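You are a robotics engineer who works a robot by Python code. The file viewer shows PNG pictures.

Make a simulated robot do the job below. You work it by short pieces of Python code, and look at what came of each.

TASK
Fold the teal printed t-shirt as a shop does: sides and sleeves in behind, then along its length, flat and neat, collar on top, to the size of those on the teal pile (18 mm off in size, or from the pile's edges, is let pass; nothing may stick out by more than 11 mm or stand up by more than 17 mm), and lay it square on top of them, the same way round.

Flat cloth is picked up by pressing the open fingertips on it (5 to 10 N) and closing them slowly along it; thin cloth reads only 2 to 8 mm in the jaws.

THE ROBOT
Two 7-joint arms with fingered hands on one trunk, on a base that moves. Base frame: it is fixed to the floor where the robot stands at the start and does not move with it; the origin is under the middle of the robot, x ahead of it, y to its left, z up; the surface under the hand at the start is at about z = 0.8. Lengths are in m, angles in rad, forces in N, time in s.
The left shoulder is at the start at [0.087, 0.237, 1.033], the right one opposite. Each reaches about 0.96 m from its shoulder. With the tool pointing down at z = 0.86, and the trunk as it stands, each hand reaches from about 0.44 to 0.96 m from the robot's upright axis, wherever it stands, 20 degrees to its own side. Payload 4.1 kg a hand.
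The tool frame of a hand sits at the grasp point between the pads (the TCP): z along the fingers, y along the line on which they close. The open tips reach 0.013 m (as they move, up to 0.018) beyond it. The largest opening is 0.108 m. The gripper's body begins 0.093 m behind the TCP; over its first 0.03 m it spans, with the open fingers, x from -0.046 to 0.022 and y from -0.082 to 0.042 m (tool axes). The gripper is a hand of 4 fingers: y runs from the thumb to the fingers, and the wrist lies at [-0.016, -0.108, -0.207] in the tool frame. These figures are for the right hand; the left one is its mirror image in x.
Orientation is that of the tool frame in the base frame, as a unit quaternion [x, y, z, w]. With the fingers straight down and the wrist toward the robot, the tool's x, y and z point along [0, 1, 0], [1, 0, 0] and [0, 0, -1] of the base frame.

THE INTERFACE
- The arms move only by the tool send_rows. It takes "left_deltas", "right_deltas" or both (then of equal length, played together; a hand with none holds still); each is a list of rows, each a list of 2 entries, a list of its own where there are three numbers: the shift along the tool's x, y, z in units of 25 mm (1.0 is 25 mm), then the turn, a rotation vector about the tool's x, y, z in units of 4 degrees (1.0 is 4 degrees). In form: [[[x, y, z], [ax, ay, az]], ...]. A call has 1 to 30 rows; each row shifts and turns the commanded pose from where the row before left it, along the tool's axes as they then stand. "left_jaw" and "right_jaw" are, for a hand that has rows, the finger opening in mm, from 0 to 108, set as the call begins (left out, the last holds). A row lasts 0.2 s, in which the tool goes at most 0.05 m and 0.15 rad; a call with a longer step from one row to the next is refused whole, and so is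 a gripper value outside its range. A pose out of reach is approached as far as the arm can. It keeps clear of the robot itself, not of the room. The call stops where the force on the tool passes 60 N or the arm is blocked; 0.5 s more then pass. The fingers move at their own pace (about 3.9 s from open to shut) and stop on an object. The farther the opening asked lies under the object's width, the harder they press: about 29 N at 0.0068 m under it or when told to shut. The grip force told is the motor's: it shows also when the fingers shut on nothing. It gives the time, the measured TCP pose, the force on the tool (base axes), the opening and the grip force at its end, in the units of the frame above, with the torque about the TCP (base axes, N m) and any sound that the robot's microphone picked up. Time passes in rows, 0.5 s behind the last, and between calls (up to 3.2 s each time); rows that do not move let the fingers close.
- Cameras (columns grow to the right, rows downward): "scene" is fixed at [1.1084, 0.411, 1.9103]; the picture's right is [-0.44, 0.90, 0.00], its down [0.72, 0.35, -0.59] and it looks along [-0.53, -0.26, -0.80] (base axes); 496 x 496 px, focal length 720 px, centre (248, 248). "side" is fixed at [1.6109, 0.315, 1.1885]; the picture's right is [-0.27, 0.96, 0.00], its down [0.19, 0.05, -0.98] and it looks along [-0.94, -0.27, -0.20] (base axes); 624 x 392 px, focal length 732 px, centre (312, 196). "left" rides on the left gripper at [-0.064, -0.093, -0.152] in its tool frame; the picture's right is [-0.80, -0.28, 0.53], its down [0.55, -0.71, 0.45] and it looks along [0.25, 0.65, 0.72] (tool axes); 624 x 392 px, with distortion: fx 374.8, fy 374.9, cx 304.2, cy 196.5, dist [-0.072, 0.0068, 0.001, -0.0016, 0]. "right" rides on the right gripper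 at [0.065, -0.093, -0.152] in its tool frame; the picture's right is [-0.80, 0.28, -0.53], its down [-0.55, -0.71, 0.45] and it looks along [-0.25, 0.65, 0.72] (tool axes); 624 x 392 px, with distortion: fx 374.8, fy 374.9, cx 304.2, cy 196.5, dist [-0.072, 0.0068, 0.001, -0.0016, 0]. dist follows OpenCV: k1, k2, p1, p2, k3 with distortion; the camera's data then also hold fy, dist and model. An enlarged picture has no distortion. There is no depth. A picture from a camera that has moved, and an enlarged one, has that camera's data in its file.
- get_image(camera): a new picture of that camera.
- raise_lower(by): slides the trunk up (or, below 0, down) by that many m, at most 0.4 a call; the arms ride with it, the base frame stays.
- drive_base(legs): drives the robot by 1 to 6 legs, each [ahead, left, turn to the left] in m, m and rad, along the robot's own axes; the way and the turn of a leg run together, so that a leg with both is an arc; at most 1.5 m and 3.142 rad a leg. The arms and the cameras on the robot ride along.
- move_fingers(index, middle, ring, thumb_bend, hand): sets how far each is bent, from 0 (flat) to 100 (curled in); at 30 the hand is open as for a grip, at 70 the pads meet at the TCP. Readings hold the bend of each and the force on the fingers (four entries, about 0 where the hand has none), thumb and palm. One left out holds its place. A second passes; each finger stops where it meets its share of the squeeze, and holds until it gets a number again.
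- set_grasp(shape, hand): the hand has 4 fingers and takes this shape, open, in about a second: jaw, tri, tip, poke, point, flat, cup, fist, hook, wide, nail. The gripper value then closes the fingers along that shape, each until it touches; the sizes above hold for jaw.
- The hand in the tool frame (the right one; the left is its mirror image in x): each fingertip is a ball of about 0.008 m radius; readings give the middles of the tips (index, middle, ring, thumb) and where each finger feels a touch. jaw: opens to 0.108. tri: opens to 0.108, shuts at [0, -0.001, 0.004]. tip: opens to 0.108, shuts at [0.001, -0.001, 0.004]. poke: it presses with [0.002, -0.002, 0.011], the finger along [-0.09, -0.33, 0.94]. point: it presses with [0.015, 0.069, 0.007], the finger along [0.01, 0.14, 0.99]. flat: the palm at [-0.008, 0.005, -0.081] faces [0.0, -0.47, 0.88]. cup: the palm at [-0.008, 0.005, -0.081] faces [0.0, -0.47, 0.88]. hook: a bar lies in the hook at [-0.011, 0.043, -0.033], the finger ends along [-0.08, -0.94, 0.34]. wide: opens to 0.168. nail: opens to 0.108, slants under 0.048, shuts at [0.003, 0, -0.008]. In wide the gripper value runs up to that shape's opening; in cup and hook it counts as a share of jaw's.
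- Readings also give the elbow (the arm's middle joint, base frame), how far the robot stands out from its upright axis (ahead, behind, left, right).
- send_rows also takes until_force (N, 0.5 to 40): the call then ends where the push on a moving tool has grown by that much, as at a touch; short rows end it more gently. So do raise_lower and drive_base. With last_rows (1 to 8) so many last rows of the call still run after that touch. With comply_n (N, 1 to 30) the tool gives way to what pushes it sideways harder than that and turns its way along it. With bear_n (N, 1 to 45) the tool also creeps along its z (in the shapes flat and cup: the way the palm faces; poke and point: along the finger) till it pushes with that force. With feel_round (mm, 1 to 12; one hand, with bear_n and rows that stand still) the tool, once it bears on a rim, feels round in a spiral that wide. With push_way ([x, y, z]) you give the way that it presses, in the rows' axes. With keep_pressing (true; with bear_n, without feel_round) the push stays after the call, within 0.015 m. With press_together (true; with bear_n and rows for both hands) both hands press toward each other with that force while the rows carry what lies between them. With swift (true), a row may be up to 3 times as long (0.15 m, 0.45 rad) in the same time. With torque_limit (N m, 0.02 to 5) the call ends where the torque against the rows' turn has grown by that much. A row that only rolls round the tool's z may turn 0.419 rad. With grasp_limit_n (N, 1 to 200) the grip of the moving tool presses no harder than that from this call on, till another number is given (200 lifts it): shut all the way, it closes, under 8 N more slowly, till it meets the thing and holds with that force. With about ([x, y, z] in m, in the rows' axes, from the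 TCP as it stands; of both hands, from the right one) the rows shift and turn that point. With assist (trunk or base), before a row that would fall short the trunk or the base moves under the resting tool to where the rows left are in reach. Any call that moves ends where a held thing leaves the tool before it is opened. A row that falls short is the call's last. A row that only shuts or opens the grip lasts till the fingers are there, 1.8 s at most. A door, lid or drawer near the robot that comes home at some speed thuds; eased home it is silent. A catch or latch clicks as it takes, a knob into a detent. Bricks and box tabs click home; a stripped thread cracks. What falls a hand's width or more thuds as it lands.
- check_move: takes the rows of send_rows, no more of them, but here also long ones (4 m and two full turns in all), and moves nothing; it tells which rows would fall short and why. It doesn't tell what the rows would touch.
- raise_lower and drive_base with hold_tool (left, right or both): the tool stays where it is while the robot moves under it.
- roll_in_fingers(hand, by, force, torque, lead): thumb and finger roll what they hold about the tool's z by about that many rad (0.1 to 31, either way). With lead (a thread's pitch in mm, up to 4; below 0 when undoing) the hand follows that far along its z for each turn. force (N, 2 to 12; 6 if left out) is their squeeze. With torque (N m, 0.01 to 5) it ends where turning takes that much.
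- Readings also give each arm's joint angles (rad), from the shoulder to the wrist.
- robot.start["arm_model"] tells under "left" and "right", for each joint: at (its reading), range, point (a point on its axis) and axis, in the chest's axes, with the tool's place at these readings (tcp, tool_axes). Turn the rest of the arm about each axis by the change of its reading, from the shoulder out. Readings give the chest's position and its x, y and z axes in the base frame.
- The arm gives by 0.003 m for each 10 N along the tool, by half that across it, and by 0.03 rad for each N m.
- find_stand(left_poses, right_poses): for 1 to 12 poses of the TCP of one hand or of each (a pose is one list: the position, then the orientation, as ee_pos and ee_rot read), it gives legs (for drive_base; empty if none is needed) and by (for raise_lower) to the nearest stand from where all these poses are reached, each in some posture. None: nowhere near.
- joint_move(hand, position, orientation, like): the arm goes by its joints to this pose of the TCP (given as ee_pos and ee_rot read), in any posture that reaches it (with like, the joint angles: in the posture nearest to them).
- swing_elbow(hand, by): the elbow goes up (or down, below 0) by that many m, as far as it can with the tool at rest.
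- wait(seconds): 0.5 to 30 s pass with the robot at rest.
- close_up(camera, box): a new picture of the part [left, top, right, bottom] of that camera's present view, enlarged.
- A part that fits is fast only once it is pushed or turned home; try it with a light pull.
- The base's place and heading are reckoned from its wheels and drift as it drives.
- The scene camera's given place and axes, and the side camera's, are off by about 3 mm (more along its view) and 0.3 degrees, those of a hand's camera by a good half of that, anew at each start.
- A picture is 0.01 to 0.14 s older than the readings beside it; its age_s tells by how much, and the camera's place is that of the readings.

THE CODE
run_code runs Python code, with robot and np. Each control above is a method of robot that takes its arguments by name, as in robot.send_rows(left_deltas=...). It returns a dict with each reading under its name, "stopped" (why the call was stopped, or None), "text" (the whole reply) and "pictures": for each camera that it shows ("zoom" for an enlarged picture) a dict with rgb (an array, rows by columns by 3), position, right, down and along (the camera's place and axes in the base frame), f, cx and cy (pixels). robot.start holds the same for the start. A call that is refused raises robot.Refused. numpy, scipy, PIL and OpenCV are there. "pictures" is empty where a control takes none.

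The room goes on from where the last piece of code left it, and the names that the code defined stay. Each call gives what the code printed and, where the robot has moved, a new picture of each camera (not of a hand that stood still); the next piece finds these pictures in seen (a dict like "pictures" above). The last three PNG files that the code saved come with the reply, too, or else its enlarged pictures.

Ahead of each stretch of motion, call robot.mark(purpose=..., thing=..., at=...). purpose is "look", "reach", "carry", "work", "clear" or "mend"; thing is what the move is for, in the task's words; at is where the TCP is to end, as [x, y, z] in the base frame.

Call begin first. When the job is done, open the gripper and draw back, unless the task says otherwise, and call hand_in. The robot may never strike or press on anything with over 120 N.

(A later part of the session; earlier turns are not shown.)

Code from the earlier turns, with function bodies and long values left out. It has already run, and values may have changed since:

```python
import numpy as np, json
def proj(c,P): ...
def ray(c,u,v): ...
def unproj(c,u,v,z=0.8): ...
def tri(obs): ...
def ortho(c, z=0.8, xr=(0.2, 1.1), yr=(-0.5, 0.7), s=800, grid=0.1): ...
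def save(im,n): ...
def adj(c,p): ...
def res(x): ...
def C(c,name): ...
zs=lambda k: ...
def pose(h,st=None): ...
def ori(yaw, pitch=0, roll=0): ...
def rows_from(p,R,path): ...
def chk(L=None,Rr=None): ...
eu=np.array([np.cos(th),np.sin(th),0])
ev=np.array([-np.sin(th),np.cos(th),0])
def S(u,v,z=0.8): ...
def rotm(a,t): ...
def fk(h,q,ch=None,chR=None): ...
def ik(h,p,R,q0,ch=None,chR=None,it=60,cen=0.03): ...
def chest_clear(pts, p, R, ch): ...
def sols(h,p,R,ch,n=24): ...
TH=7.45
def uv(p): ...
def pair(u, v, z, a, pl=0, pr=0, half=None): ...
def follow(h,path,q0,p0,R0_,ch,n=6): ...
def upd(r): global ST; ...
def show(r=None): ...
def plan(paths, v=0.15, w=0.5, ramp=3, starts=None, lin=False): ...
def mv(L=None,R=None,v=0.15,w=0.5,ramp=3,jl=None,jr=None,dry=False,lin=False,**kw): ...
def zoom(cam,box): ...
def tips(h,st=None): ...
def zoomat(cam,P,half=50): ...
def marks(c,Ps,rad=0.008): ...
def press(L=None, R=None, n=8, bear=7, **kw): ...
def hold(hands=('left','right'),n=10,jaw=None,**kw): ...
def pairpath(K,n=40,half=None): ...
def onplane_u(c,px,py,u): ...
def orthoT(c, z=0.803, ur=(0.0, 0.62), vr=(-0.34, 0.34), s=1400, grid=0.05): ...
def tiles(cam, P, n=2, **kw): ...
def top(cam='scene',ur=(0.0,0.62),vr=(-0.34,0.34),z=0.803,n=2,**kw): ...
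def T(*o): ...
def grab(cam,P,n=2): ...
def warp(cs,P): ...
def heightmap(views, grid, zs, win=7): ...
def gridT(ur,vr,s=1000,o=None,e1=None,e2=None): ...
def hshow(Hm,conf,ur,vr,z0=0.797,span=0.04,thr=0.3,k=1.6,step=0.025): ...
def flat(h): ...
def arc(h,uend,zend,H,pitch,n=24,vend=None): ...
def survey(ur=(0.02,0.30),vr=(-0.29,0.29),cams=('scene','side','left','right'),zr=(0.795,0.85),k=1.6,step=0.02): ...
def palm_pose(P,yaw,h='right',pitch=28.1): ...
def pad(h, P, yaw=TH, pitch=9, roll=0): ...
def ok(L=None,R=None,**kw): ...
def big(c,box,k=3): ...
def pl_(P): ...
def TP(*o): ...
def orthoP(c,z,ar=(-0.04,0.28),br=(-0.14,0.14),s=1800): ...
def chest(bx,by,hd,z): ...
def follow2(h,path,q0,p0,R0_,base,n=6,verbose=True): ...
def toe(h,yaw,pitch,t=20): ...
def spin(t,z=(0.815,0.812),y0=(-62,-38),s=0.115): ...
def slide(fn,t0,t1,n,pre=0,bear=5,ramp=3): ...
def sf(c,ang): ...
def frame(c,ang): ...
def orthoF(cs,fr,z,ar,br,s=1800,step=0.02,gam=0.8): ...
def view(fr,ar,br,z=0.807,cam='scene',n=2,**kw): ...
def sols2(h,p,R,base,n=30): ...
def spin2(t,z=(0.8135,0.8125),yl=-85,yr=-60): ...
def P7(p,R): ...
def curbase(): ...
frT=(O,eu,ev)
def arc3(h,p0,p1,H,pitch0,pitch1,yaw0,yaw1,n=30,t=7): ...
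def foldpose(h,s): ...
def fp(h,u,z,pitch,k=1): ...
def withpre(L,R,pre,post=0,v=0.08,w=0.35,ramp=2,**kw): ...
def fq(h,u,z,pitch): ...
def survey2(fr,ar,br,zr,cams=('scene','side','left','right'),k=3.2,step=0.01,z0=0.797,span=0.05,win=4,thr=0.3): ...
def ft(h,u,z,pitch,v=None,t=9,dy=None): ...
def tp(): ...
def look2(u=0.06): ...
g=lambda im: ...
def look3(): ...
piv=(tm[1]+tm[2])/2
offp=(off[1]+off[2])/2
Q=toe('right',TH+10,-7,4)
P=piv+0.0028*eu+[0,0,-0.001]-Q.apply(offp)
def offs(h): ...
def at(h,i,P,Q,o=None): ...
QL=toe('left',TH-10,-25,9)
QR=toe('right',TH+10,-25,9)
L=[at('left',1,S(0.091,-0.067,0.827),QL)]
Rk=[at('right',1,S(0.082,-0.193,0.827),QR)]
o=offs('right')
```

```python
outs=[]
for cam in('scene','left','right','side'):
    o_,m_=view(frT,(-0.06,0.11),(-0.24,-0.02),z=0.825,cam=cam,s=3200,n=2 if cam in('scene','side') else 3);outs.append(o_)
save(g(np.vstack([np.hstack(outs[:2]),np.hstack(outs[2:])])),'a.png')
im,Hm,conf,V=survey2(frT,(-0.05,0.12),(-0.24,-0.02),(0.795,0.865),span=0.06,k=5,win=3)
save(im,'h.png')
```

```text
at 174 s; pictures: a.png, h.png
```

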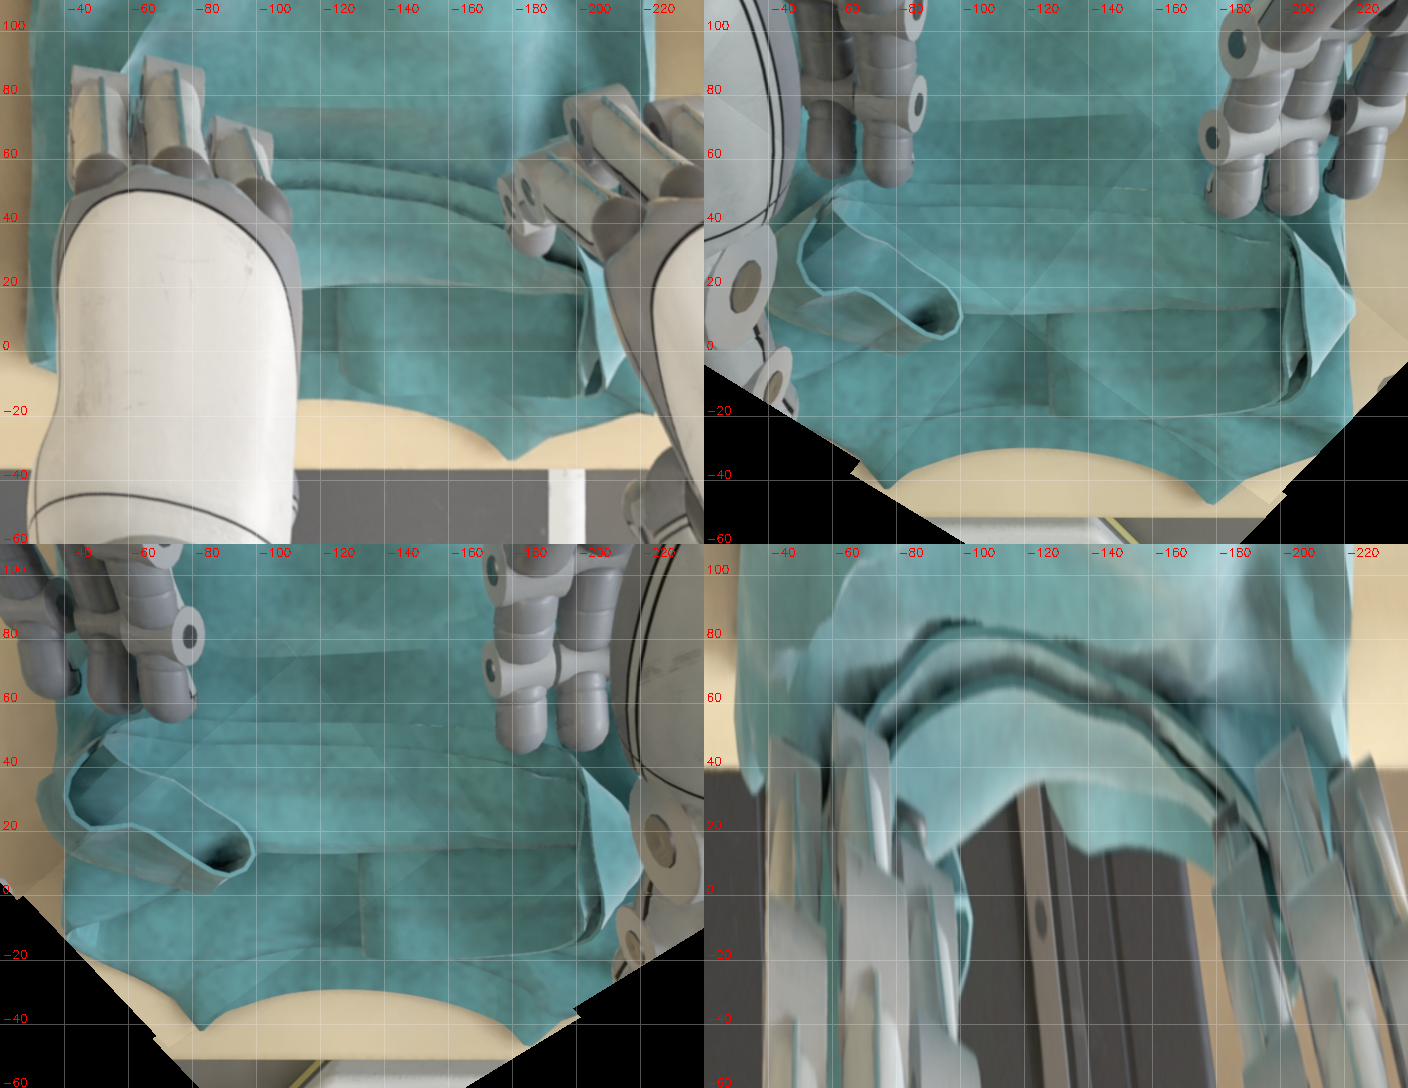

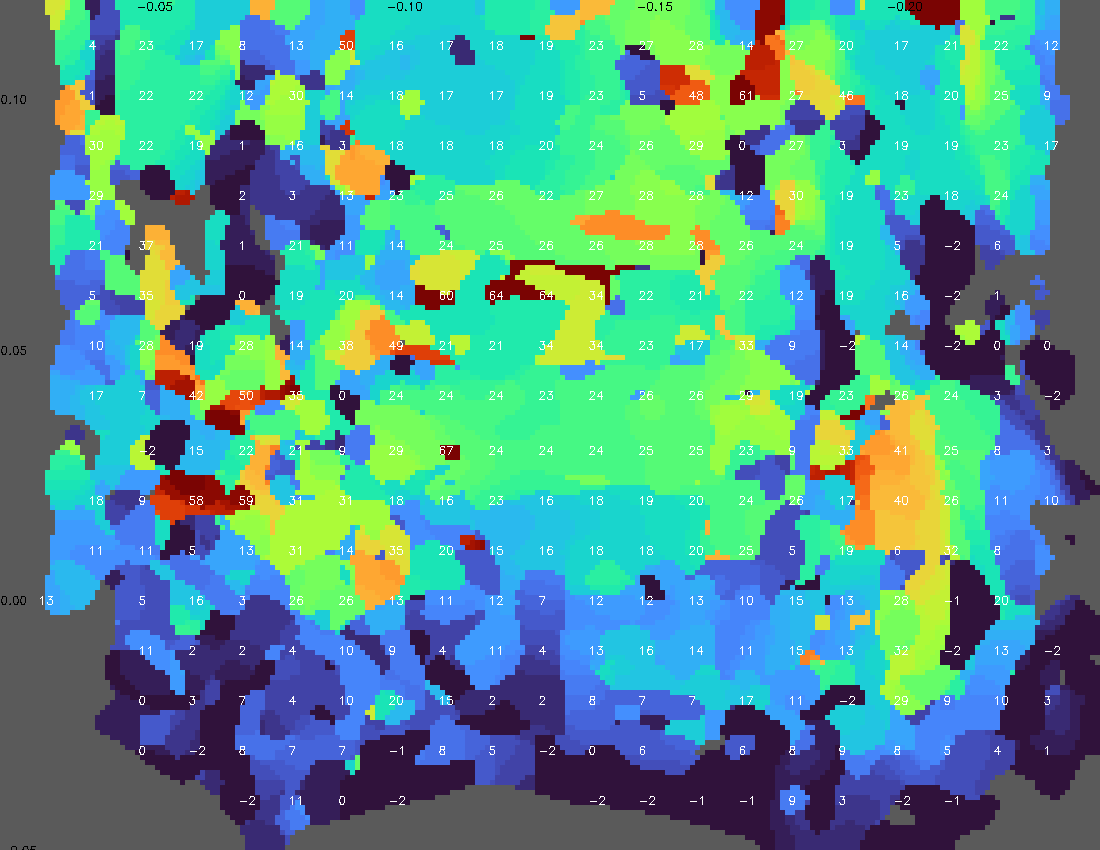

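```python
robot.mark(purpose='mend',thing='turned-back hem of the teal t-shirt',at=S(0.03,-0.19,0.83).round(3).tolist())
for h in('right','left'): upd(robot.move_fingers(index=49,middle=35,ring=35,thumb_bend=12,hand=h))
tp()
def pr(h,k,o=None):
    o=offs(h) if o is None else o
    print(h,[np.round(np.r_[uv(k[0]+k[1].apply(x))[:2],(k[0]+k[1].apply(x))[2]],4).tolist() for x in o])
QL=toe('left',TH-12,-7,6);QR=toe('right',TH+12,-7,6)
L=[at('left',0,S(0.070,-0.074,0.830),toe('left',TH-11,-14,7)),at('left',0,S(0.0675,-0.073,0.8215),QL)]
Rk=[at('right',0,S(0.063,-0.177,0.830),toe('right',TH+11,-14,7)),at('right',0,S(0.060,-0.176,0.8215),QR)]
pr('left',L[-1]);pr('right',Rk[-1]);ok(L,Rk,w=0.4)
```

```text
left [[0.071, -0.084, 0.836], [0.09, -0.067, 0.825], [0.095, -0.05, 0.827], [-0.02, -0.047, 0.886]] None
right [[0.064, -0.179, 0.835], [0.084, -0.193, 0.824], [0.087, -0.212, 0.826], [-0.029, -0.213, 0.888]] None
left [[0.0675, -0.073, 0.8215], [0.0894, -0.0577, 0.8176], [0.0941, -0.0404, 0.8201], [-0.0335, -0.0308, 0.8399]]
right [[0.06, -0.176, 0.8215], [0.0826, -0.1888, 0.8178], [0.0858, -0.2076, 0.8205], [-0.0438, -0.2165, 0.842]]
8 rows; every row is in reach
at 176 s; pictures: scene, right, left, side
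```

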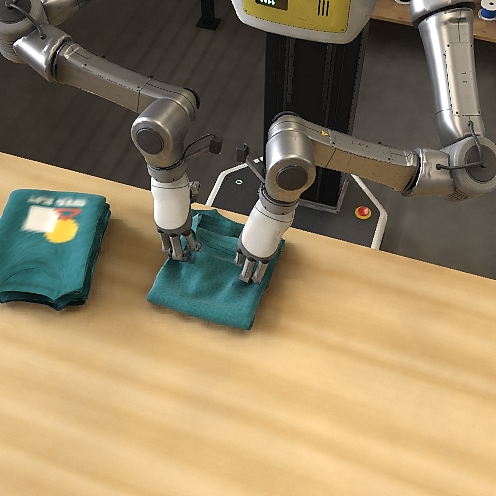

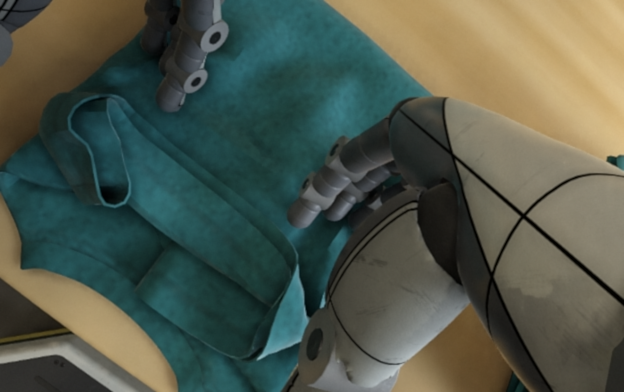

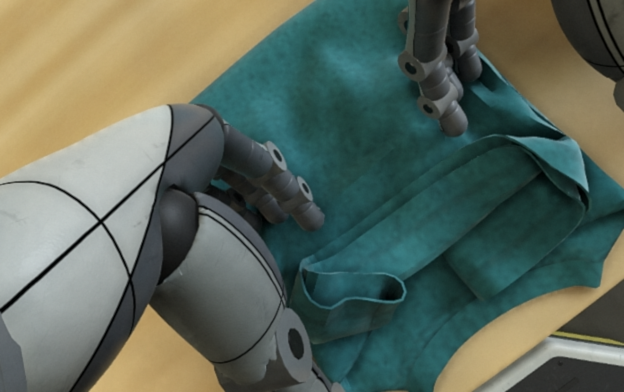

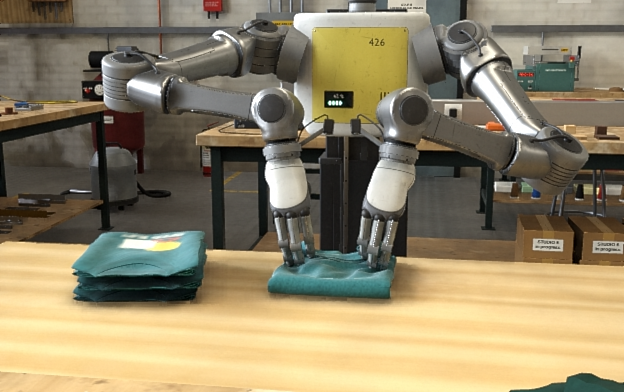

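```python
L=[at('left',0,S(0.070,-0.080,0.8395),toe('left',TH-11,-20,8)),at('left',0,S(0.068,-0.073,0.833),toe('left',TH-12,-13,7)),at('left',0,S(0.0675,-0.073,0.8215),QL)]
Rk=[at('right',0,S(0.063,-0.178,0.837),toe('right',TH+11,-20,8)),at('right',0,S(0.061,-0.176,0.832),toe('right',TH+12,-13,7)),at('right',0,S(0.060,-0.176,0.8215),QR)]
if ok(L,Rk,w=0.4,v=0.05):
    mv(L,Rk,w=0.4,v=0.05)
    for h in('right','left'): upd(robot.move_fingers(index=66,hand=h))
    tp();look3()
```

```text
8 rows; every row is in reach
stopped: None t 178.6 chest [-0.156, -0.0532, 1.1759]
left uvz [ 0.036  -0.0565  0.8297] xy [0.3783 0.0954] F [0.2, -0.4, 0.1] open 0.0984 grip 0.0 ff [0.1, 0.0, 0.0, 0.0, 0.1, 0.0] q [0.675, 0.649, -0.937, 2.162, 0.534, -1.536, 1.138]
right uvz [ 0.027  -0.1916  0.8302] xy [ 0.3869 -0.0397] F [0.0, 0.8, 0.4] open 0.0989 grip 0.0 ff [0.0, 0.0, 0.0, 0.0, 0.0, 0.0] q [1.086, 0.836, -1.459, 2.197, 0.606, -1.248, 1.576]
left err mm [ 0.4 -0.2  0.3] deg 0.21
right err mm [-0.3 -0.4  0.6] deg 0.24
left [[0.048, -0.069, 0.824], [0.09, -0.058, 0.818], [0.094, -0.041, 0.82], [-0.035, -0.032, 0.842]] None
right [[0.038, -0.18, 0.825], [0.083, -0.19, 0.818], [0.086, -0.208, 0.821], [-0.044, -0.217, 0.843]] None
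at 181 s; pictures: scene, right, left, side, a.png, b.png, c.png
```

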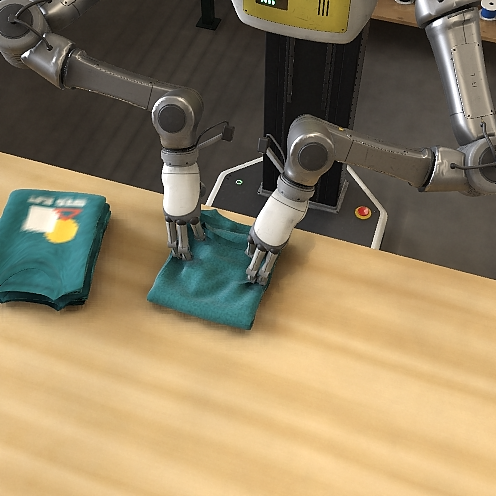

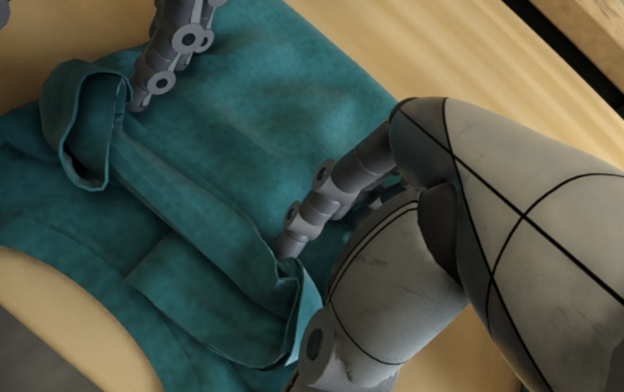

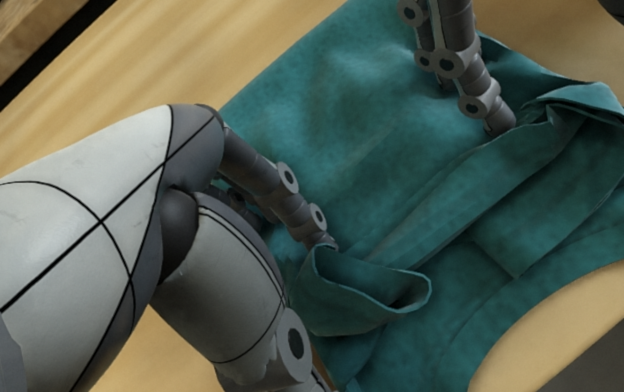

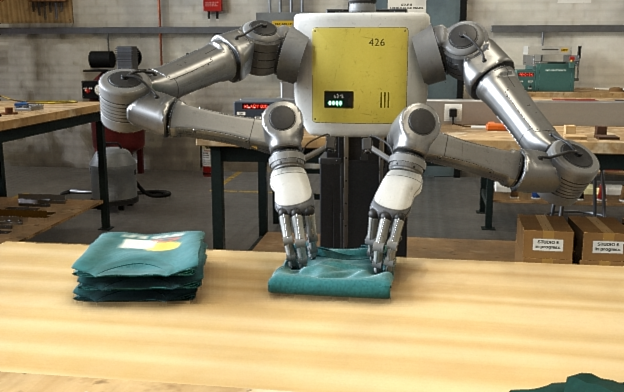

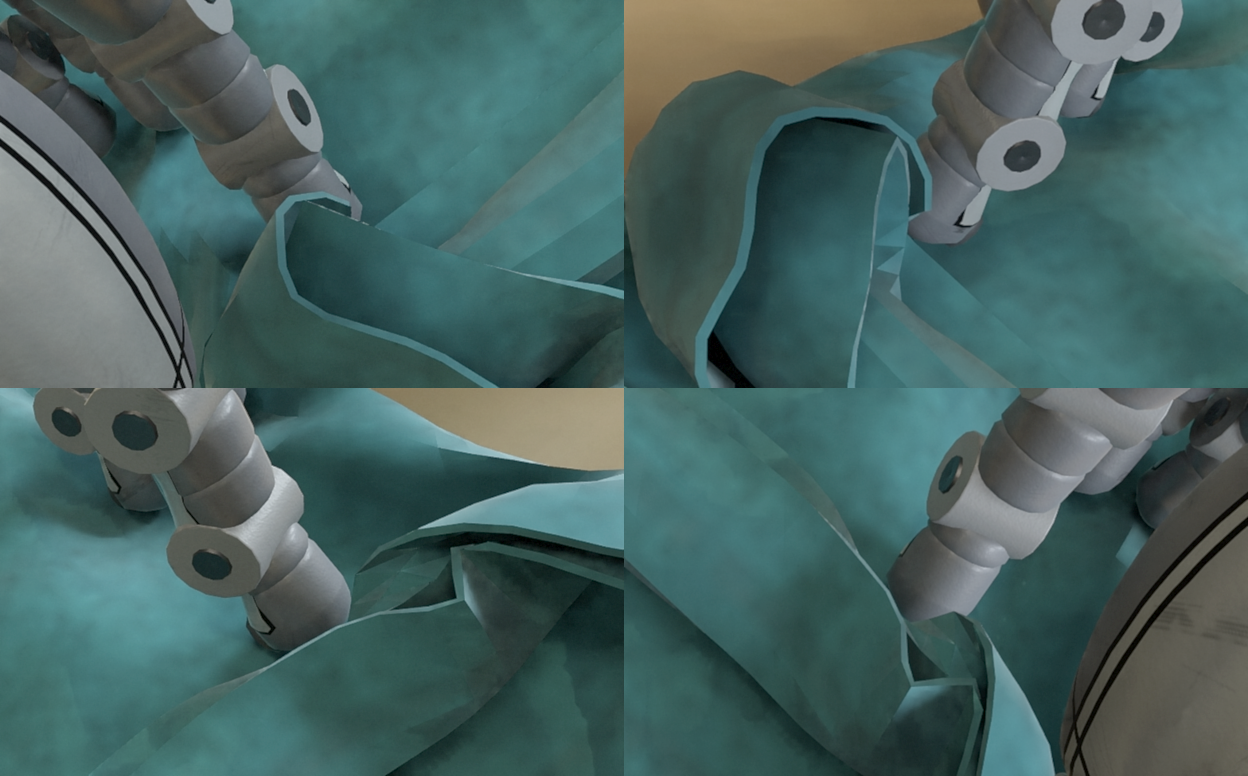

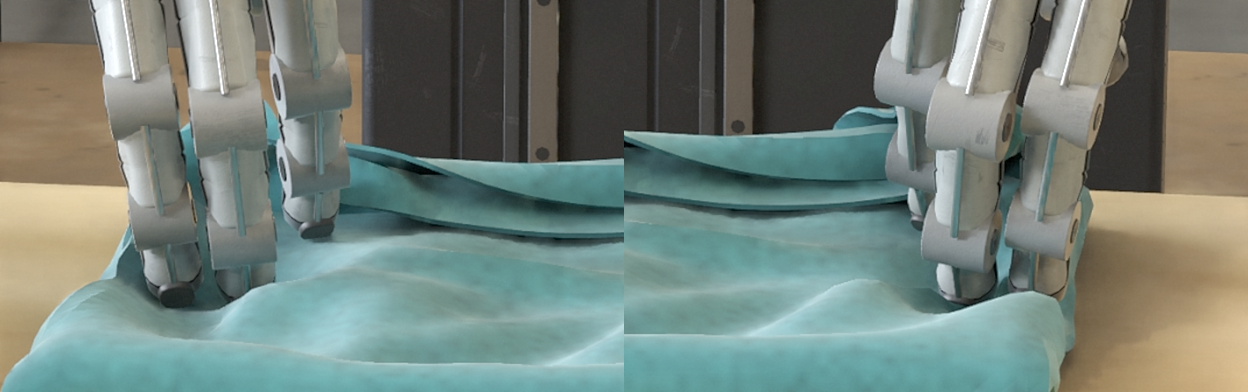

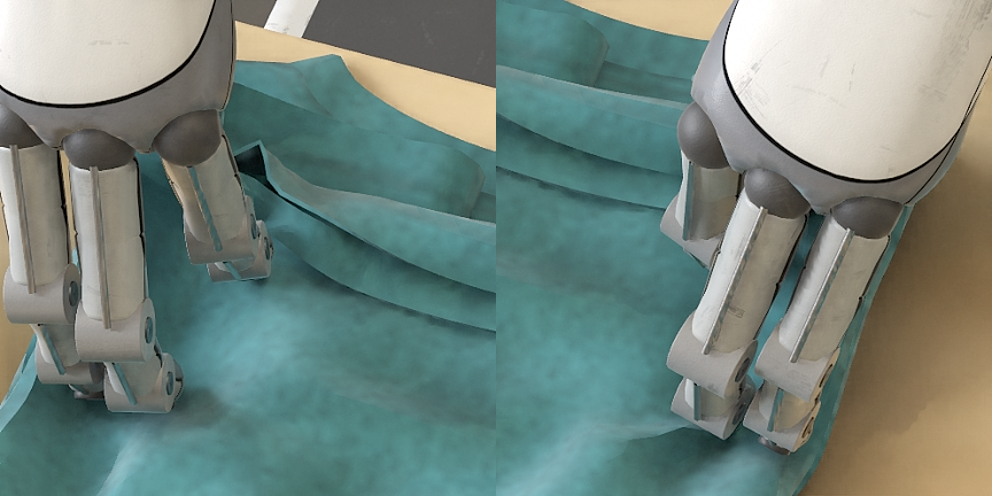

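```python
upd(robot.move_fingers(index=75,hand='right'));upd(robot.move_fingers(index=78,hand='left'))
tp();look3()
```

```text
left [[0.027, -0.059, 0.84], [0.09, -0.058, 0.818], [0.094, -0.041, 0.82], [-0.035, -0.032, 0.842]] None
right [[0.023, -0.185, 0.835], [0.083, -0.19, 0.818], [0.086, -0.208, 0.821], [-0.044, -0.217, 0.843]] None
at 184 s; pictures: scene, right, left, side, a.png, b.png, c.png
```

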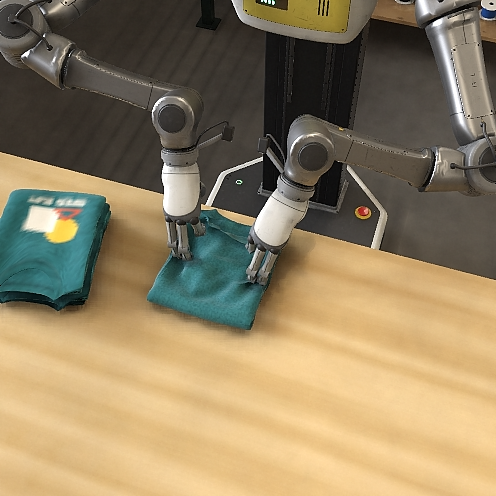

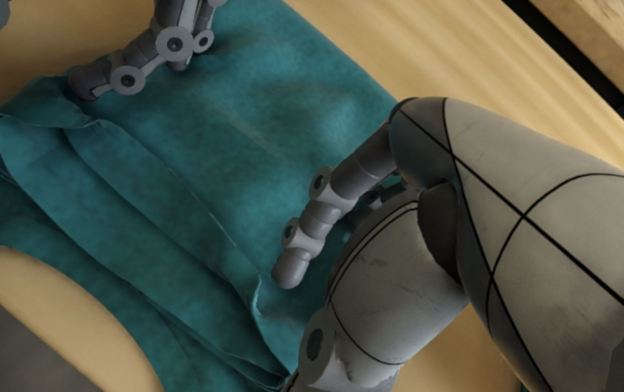

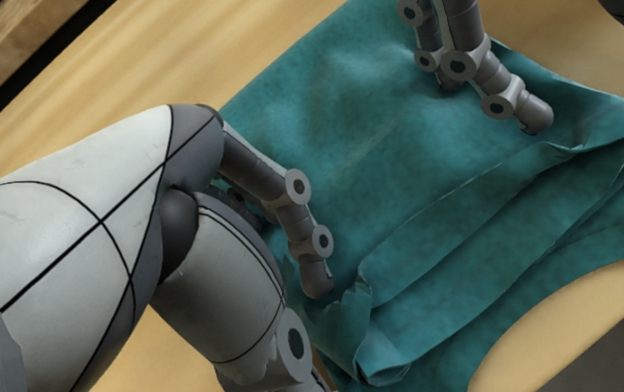

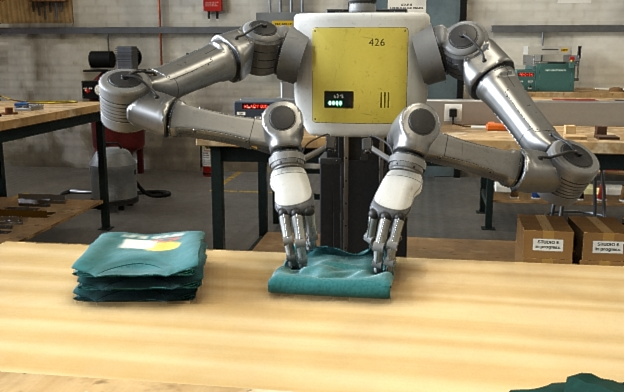

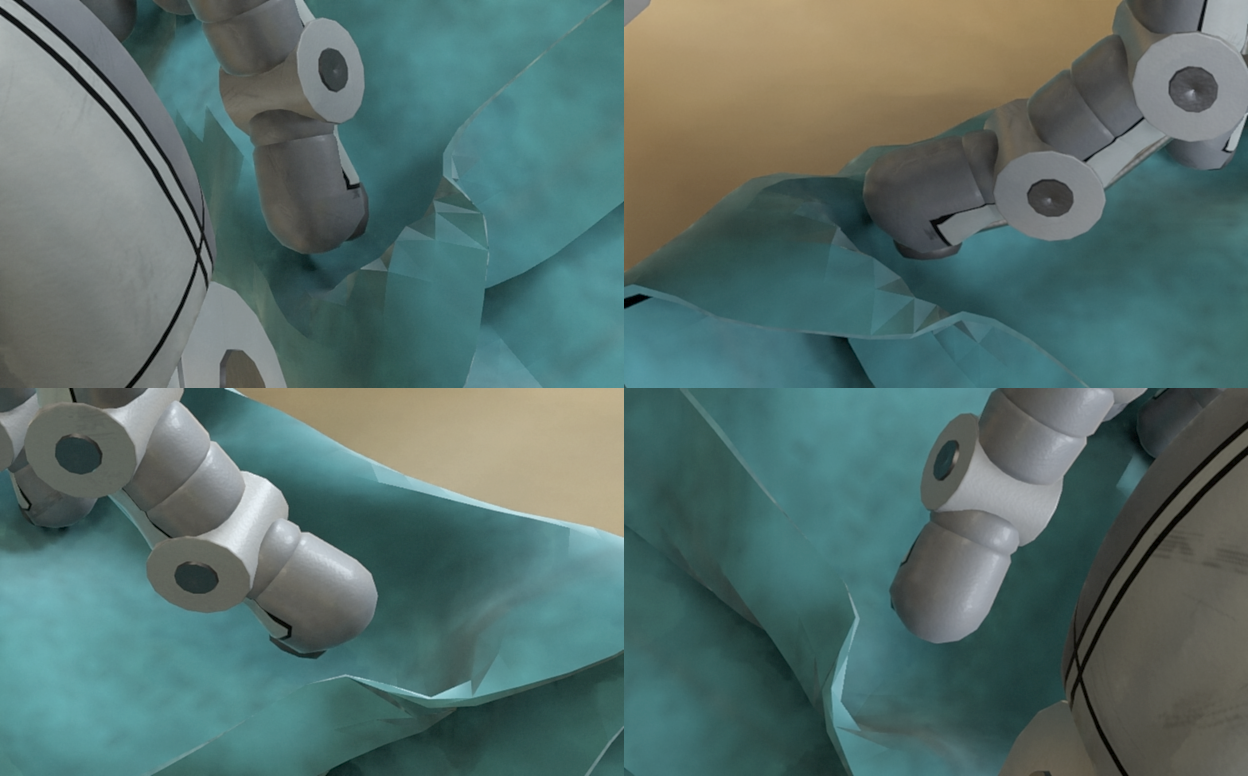

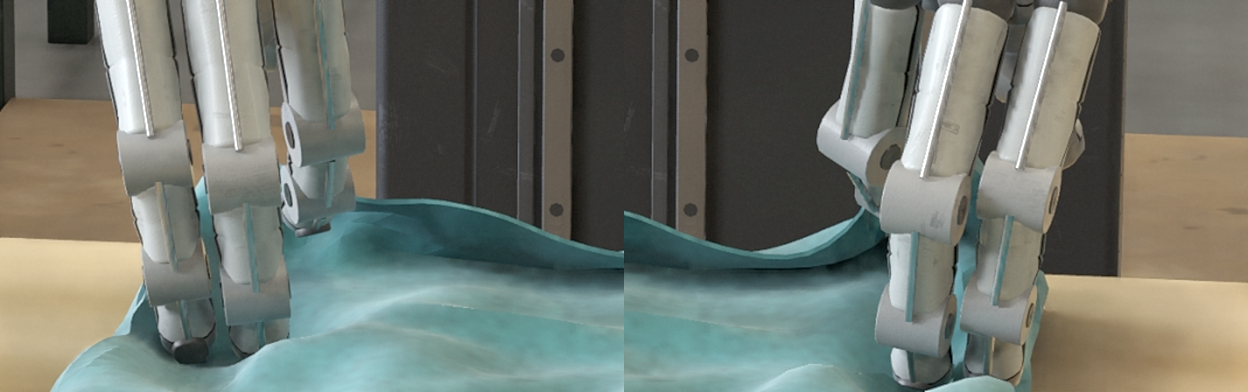

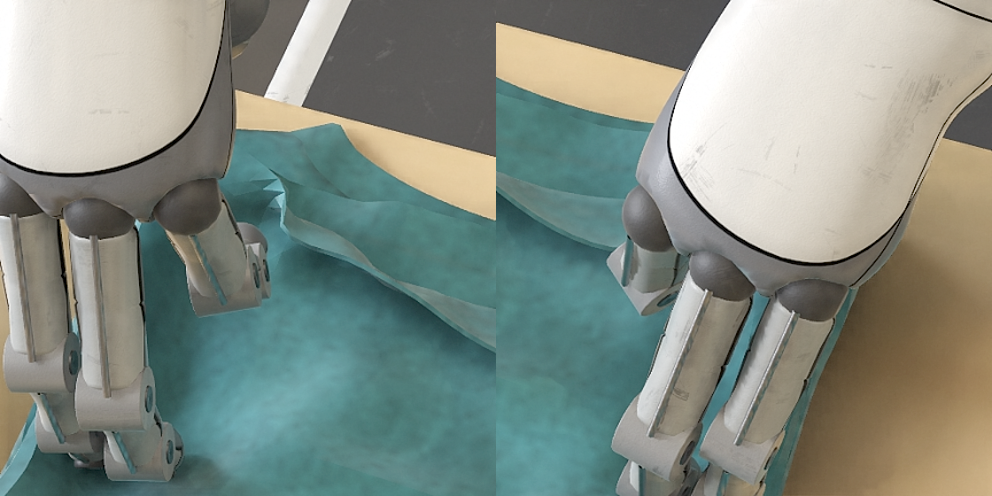

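```python
outs=[]
for cam in('scene','left','right','side'):
    o_,m_=view(frT,(-0.07,0.10),(-0.24,-0.02),z=0.815,cam=cam,s=3200,n=2 if cam in('scene','side') else 3);outs.append(o_)
save(g(np.vstack([np.hstack(outs[:2]),np.hstack(outs[2:])])),'a.png')
im,Hm,conf,V=survey2(frT,(-0.06,0.12),(-0.24,-0.02),(0.795,0.865),span=0.05,k=5,win=3)
save(im,'h.png')
```

```text
at 184 s; pictures: a.png, h.png
```

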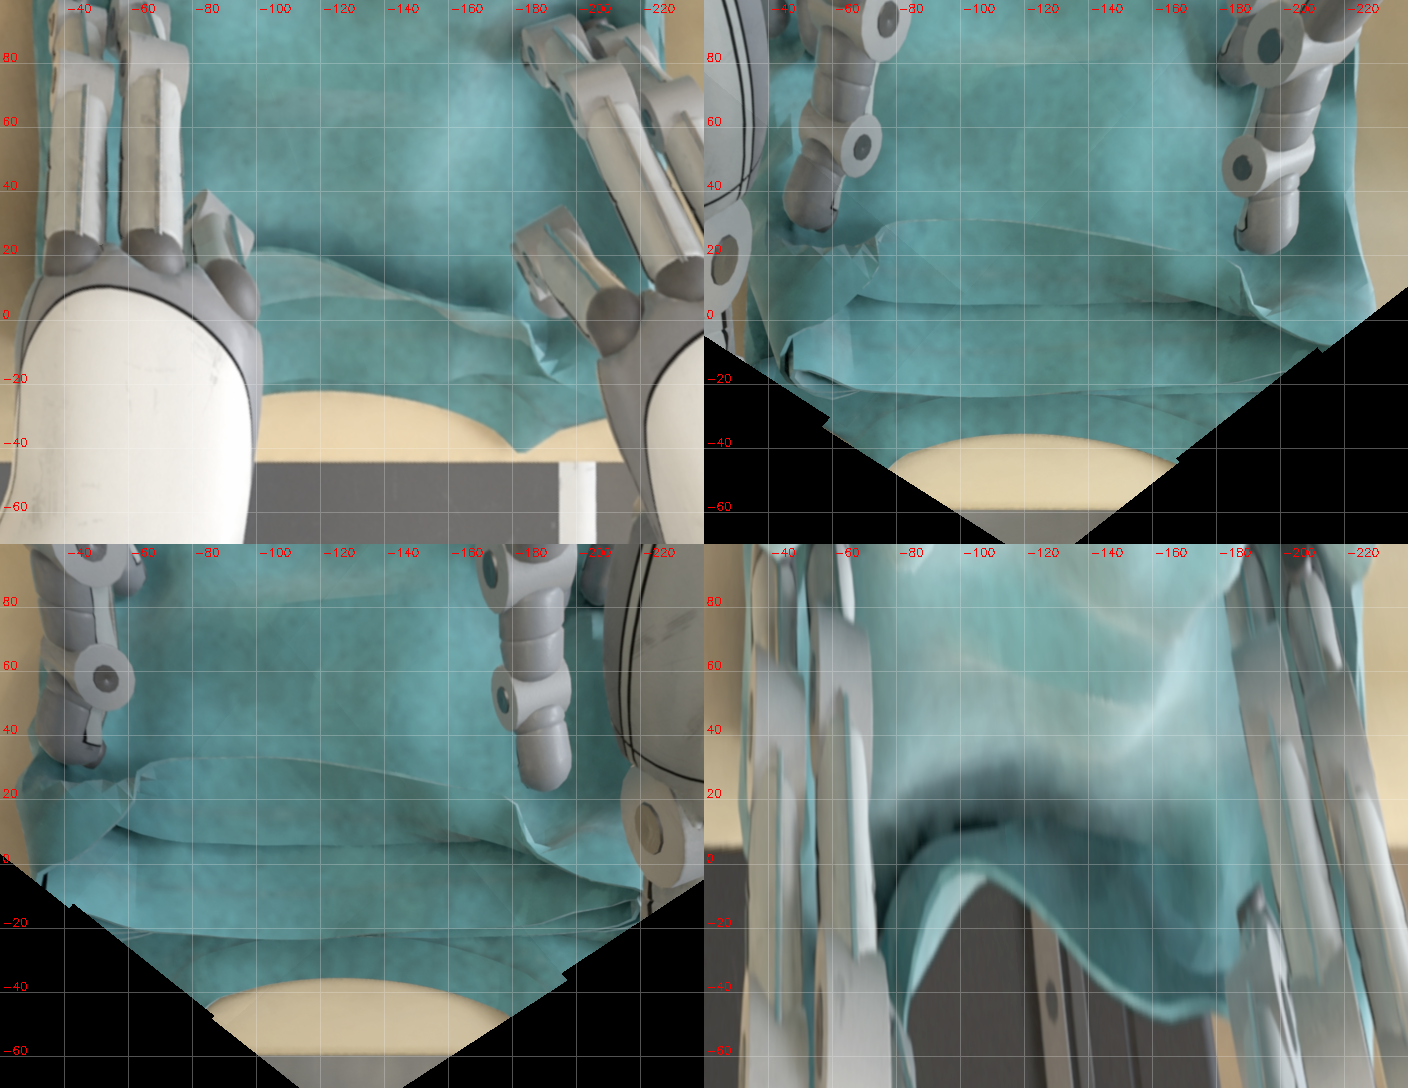

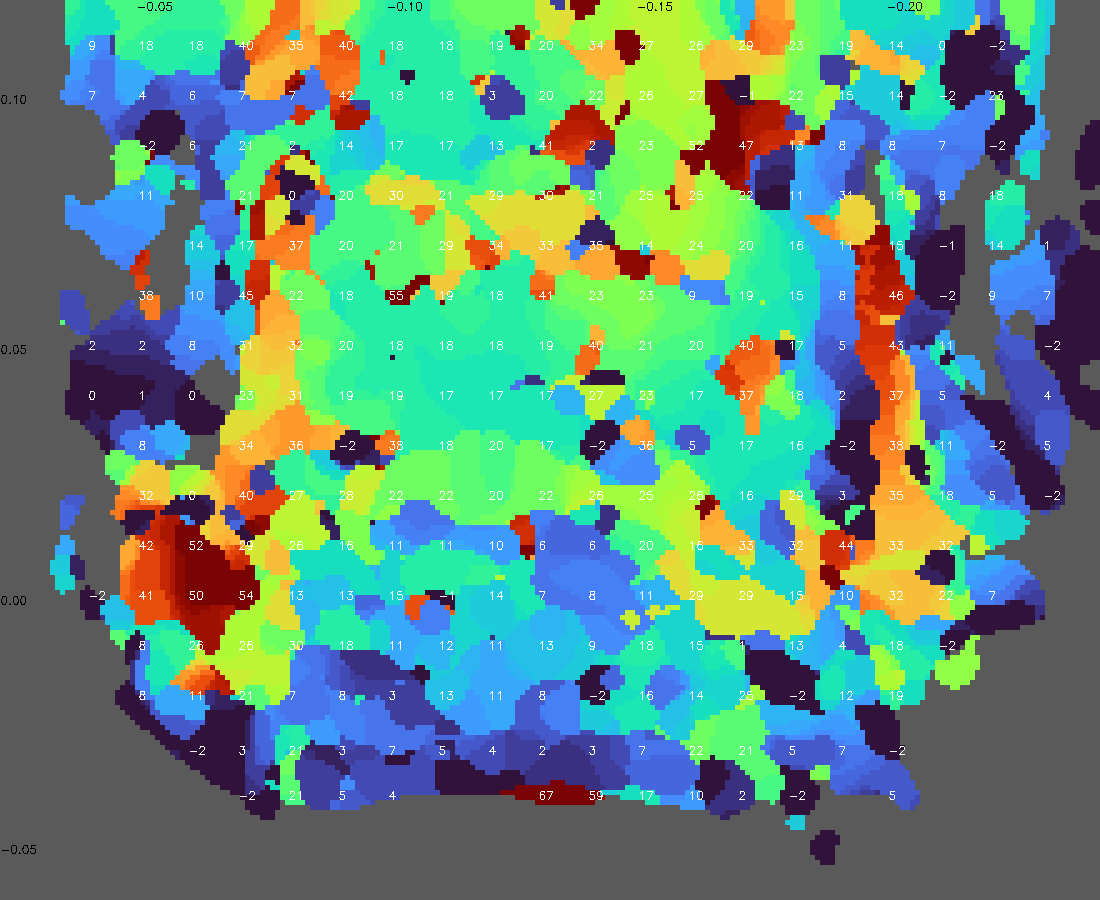

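```python
robot.mark(purpose='mend',thing='curled top layer of the hem of the teal t-shirt',at=S(-0.02,-0.183,0.83).round(3).tolist())
pl0,ql=pose('left');pr0,qr=pose('right')
mv([(pl0+[0,0,0.012]+0.003*eu-0.006*ev,ql)],[(pr0+[0,0,0.012]+0.003*eu+0.004*ev,qr)],v=0.06,ramp=1)
for h in('right','left'): upd(robot.move_fingers(index=61,middle=61,ring=63,hand=h))
tp()
QL=toe('left',TH-12,-10,7);QR=toe('right',TH+12,-10,7)
oL,oR=offs('left'),offs('right')
KL=[(0.044,-0.068,0.829),(0.02,-0.068,0.830),(-0.002,-0.066,0.830),(-0.016,-0.064,0.826)]
KR=[(0.036,-0.182,0.829),(0.014,-0.182,0.830),(-0.006,-0.184,0.830),(-0.019,-0.186,0.826)]
L=[at('left',1,S(*k),QL,oL) for k in KL];Rk=[at('right',1,S(*k),QR,oR) for k in KR]
pr('left',L[0]);pr('right',Rk[0]);ok(L,Rk,v=0.05)
```

```text
stopped: None t 184.6 chest [-0.1556, -0.0532, 1.1758]
left uvz [ 0.0388 -0.0623  0.8406] xy [0.3818 0.0901] F [0.0, -1.0, -1.4] open 0.0533 grip 0.1 ff [0.0, 0.0, 0.0, 0.0, 0.1, 0.0] q [0.7, 0.637, -0.929, 2.164, 0.555, -1.562, 1.145]
right uvz [ 0.0301 -0.1877  0.8417] xy [ 0.3895 -0.0354] F [-0.4, 0.0, -2.1] open 0.0588 grip 0.0 ff [0.1, 0.0, 0.1, 0.1, 0.0, 0.1] q [1.108, 0.834, -1.445, 2.201, 0.639, -1.262, 1.573]
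left err mm [-0.2  0.4 -1. ] deg 0.16
right err mm [ 0.  -0.1 -0.6] deg 0.27
left [[0.055, -0.075, 0.835], [0.06, -0.057, 0.833], [0.062, -0.039, 0.836], [-0.032, -0.038, 0.853]] None
right [[0.047, -0.175, 0.836], [0.051, -0.193, 0.834], [0.053, -0.212, 0.837], [-0.041, -0.213, 0.854]] None
left [[0.0384, -0.0853, 0.8311], [0.044, -0.068, 0.829], [0.0462, -0.0491, 0.8311], [-0.0472, -0.0485, 0.8533]]
right [[0.0325, -0.1638, 0.8308], [0.036, -0.182, 0.829], [0.0381, -0.2007, 0.8314], [-0.0546, -0.2016, 0.8534]]
12 rows; every row is in reach
at 187 s; pictures: scene, right, left, side
```

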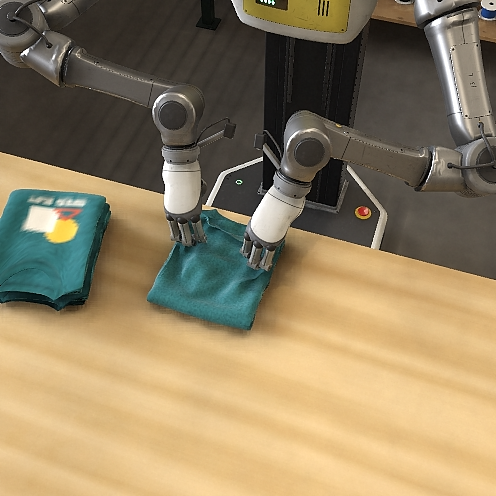

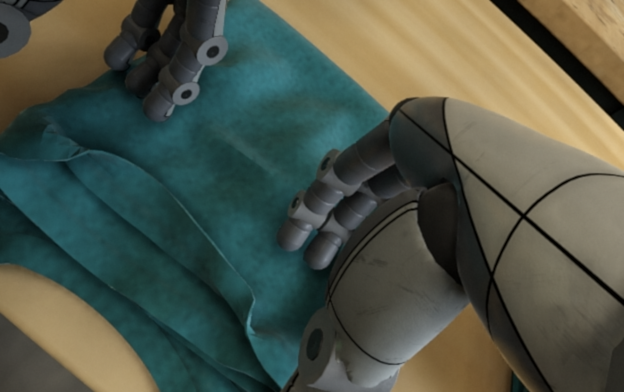

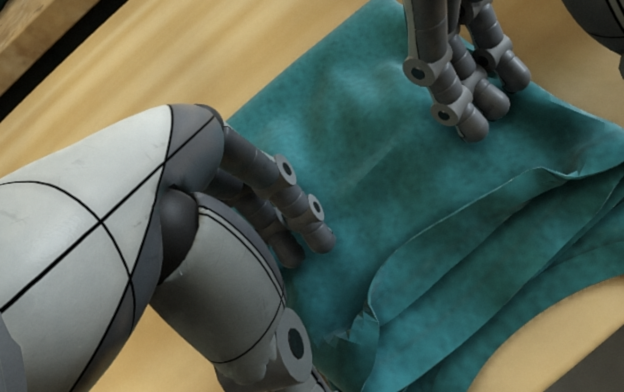

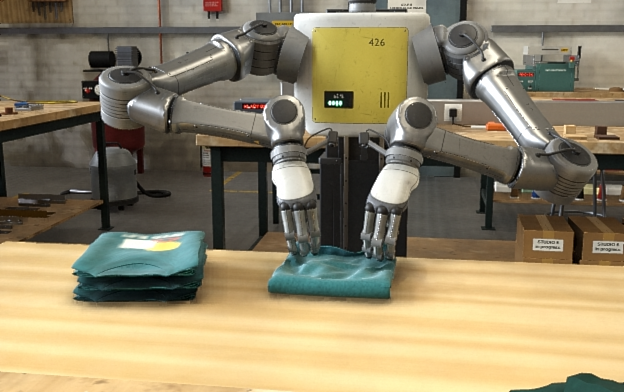

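```python
QL=toe('left',TH-15,-10,4);QR=toe('right',TH+15,-10,4)
KL=[(0.046,-0.067,0.828),(0.02,-0.067,0.829),(-0.002,-0.066,0.829),(-0.016,-0.064,0.826)]
KR=[(0.036,-0.181,0.828),(0.014,-0.181,0.829),(-0.006,-0.183,0.829),(-0.019,-0.185,0.826)]
L=[at('left',1,S(*k),QL,oL) for k in KL];Rk=[at('right',1,S(*k),QR,oR) for k in KR]
pr('left',L[0]);pr('right',Rk[0])
if ok(L,Rk,v=0.05):
    mv(L,Rk,v=0.05);tp()
    outs=[]
    for cam in('scene','left','right'):
        o_,m_=view(frT,(-0.11,0.22),(-0.26,0.0),z=0.812,cam=cam,s=2000);outs.append(o_)
    save(g(np.hstack(outs)),'a.png');save(g(zoomat('side',S(0.05,-0.13,0.82),45)['rgb']),'b.png')
```

```text
left [[0.0393, -0.084, 0.8291], [0.046, -0.067, 0.828], [0.0493, -0.0484, 0.8311], [-0.0442, -0.0431, 0.8523]]
right [[0.0313, -0.163, 0.8289], [0.036, -0.181, 0.828], [0.0392, -0.1993, 0.8313], [-0.0535, -0.2049, 0.8524]]
12 rows; every row is in reach
stopped: None t 190.1 chest [-0.156, -0.0531, 1.1765]
left uvz [-0.0371 -0.0677  0.834 ] xy [0.3073 0.0749] F [0.2, 2.1, -2.0] open 0.0828 grip 0.1 ff [0.0, 0.0, 0.0, 0.0, 0.0, 0.0] q [0.651, 0.641, -1.012, 2.339, 0.513, -1.686, 1.206]
right uvz [-0.0393 -0.1796  0.8335] xy [ 0.3196 -0.0364] F [0.5, 0.1, -0.9] open 0.083 grip 0.0 ff [0.1, 0.0, 0.0, 0.1, 0.1, 0.0] q [1.096, 0.803, -1.51, 2.347, 0.6, -1.388, 1.639]
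left err mm [0.5 0.4 0.1] deg 0.32
right err mm [ 0.2  0.8 -0.3] deg 0.3
left [[-0.021, -0.082, 0.827], [-0.017, -0.064, 0.826], [-0.012, -0.045, 0.829], [-0.106, -0.04, 0.85]] None
right [[-0.023, -0.166, 0.827], [-0.019, -0.184, 0.826], [-0.016, -0.203, 0.829], [-0.108, -0.208, 0.85]] None
at 190 s; pictures: scene, right, left, side, a.png, b.png
```

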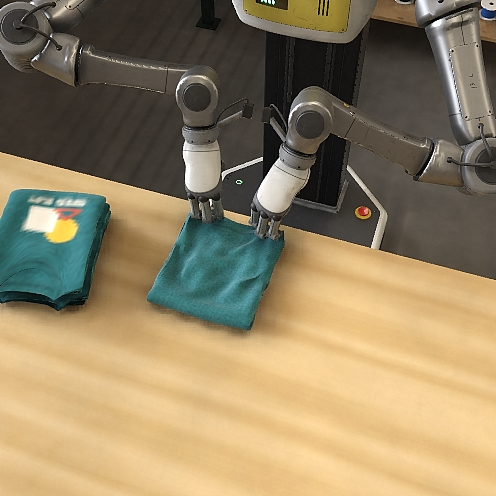

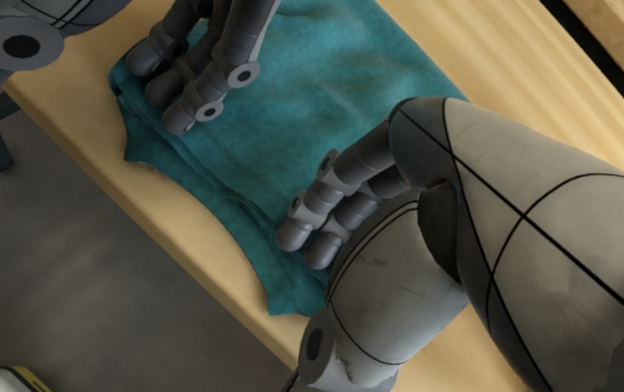

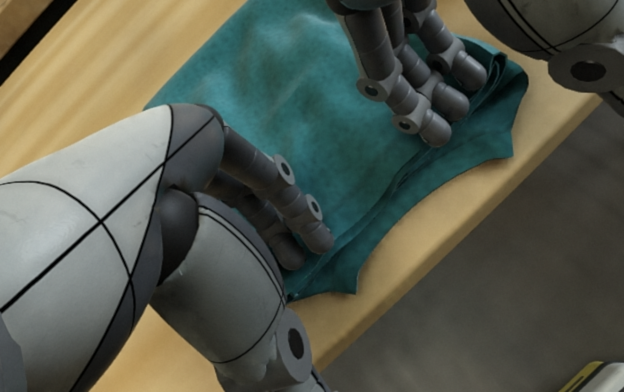

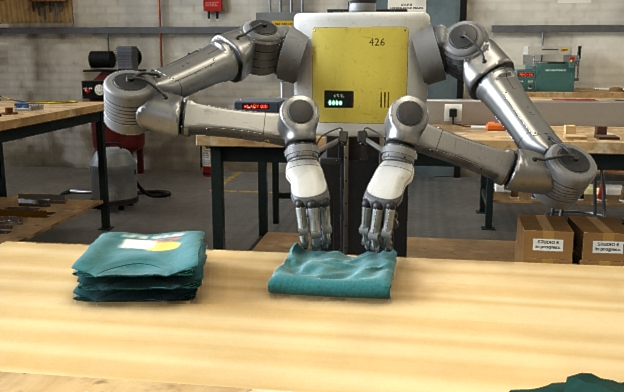

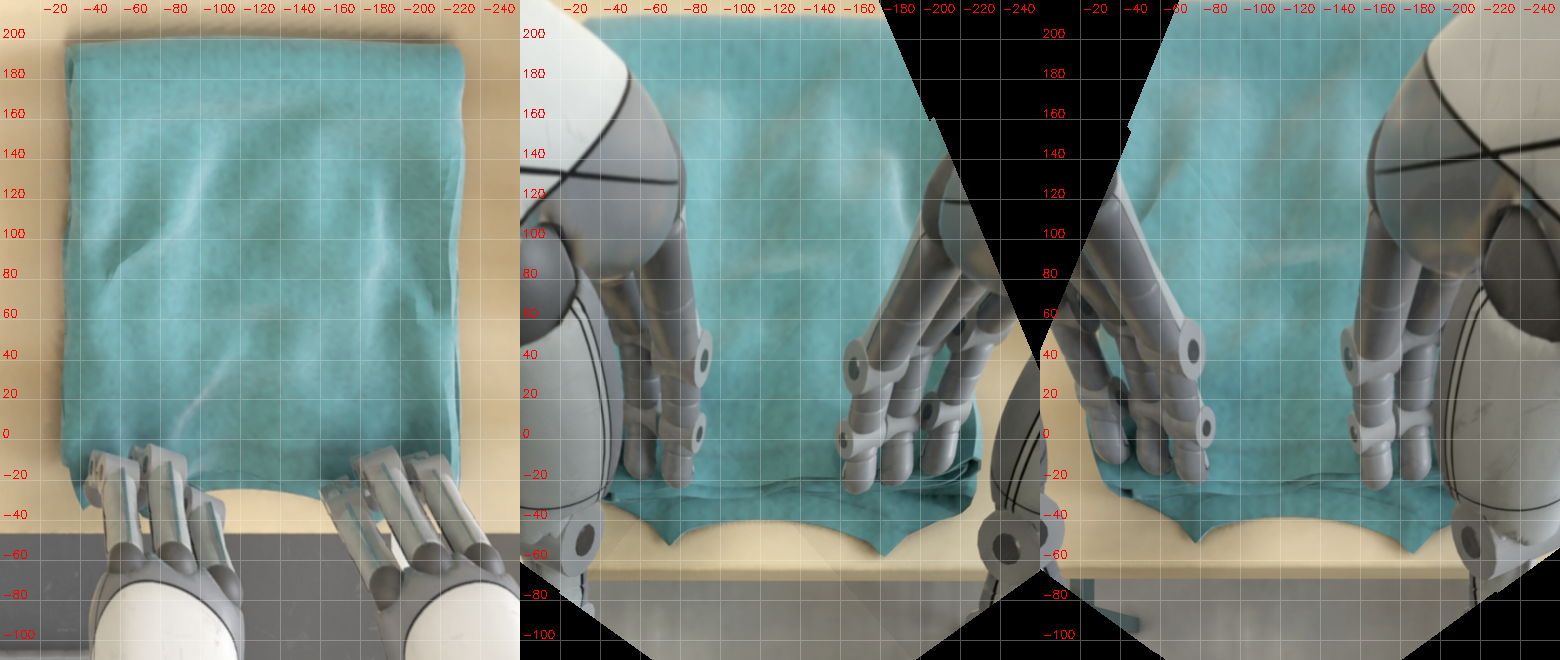

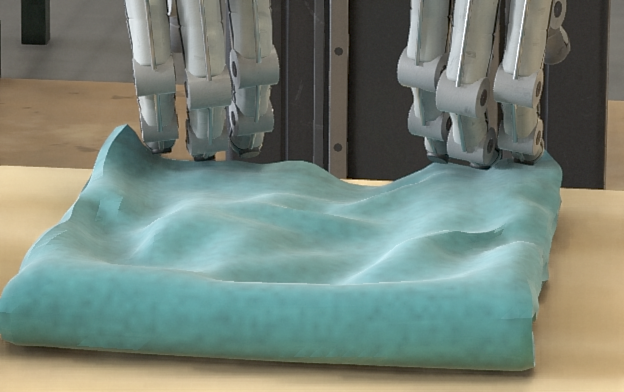

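```python
im,Hm,conf,V=survey2(frT,(-0.06,0.22),(-0.25,-0.01),(0.795,0.845),span=0.04,k=3.6,win=5)
save(im,'h.png')
outs=[]
for cam in('left','right'):
    o_,m_=view(frT,(-0.08,0.04),(-0.25,-0.01),z=0.801,cam=cam,s=3000,n=3);outs.append(o_)
save(g(np.hstack(outs)),'a.png')
```

```text
at 190 s; pictures: h.png, a.png
```

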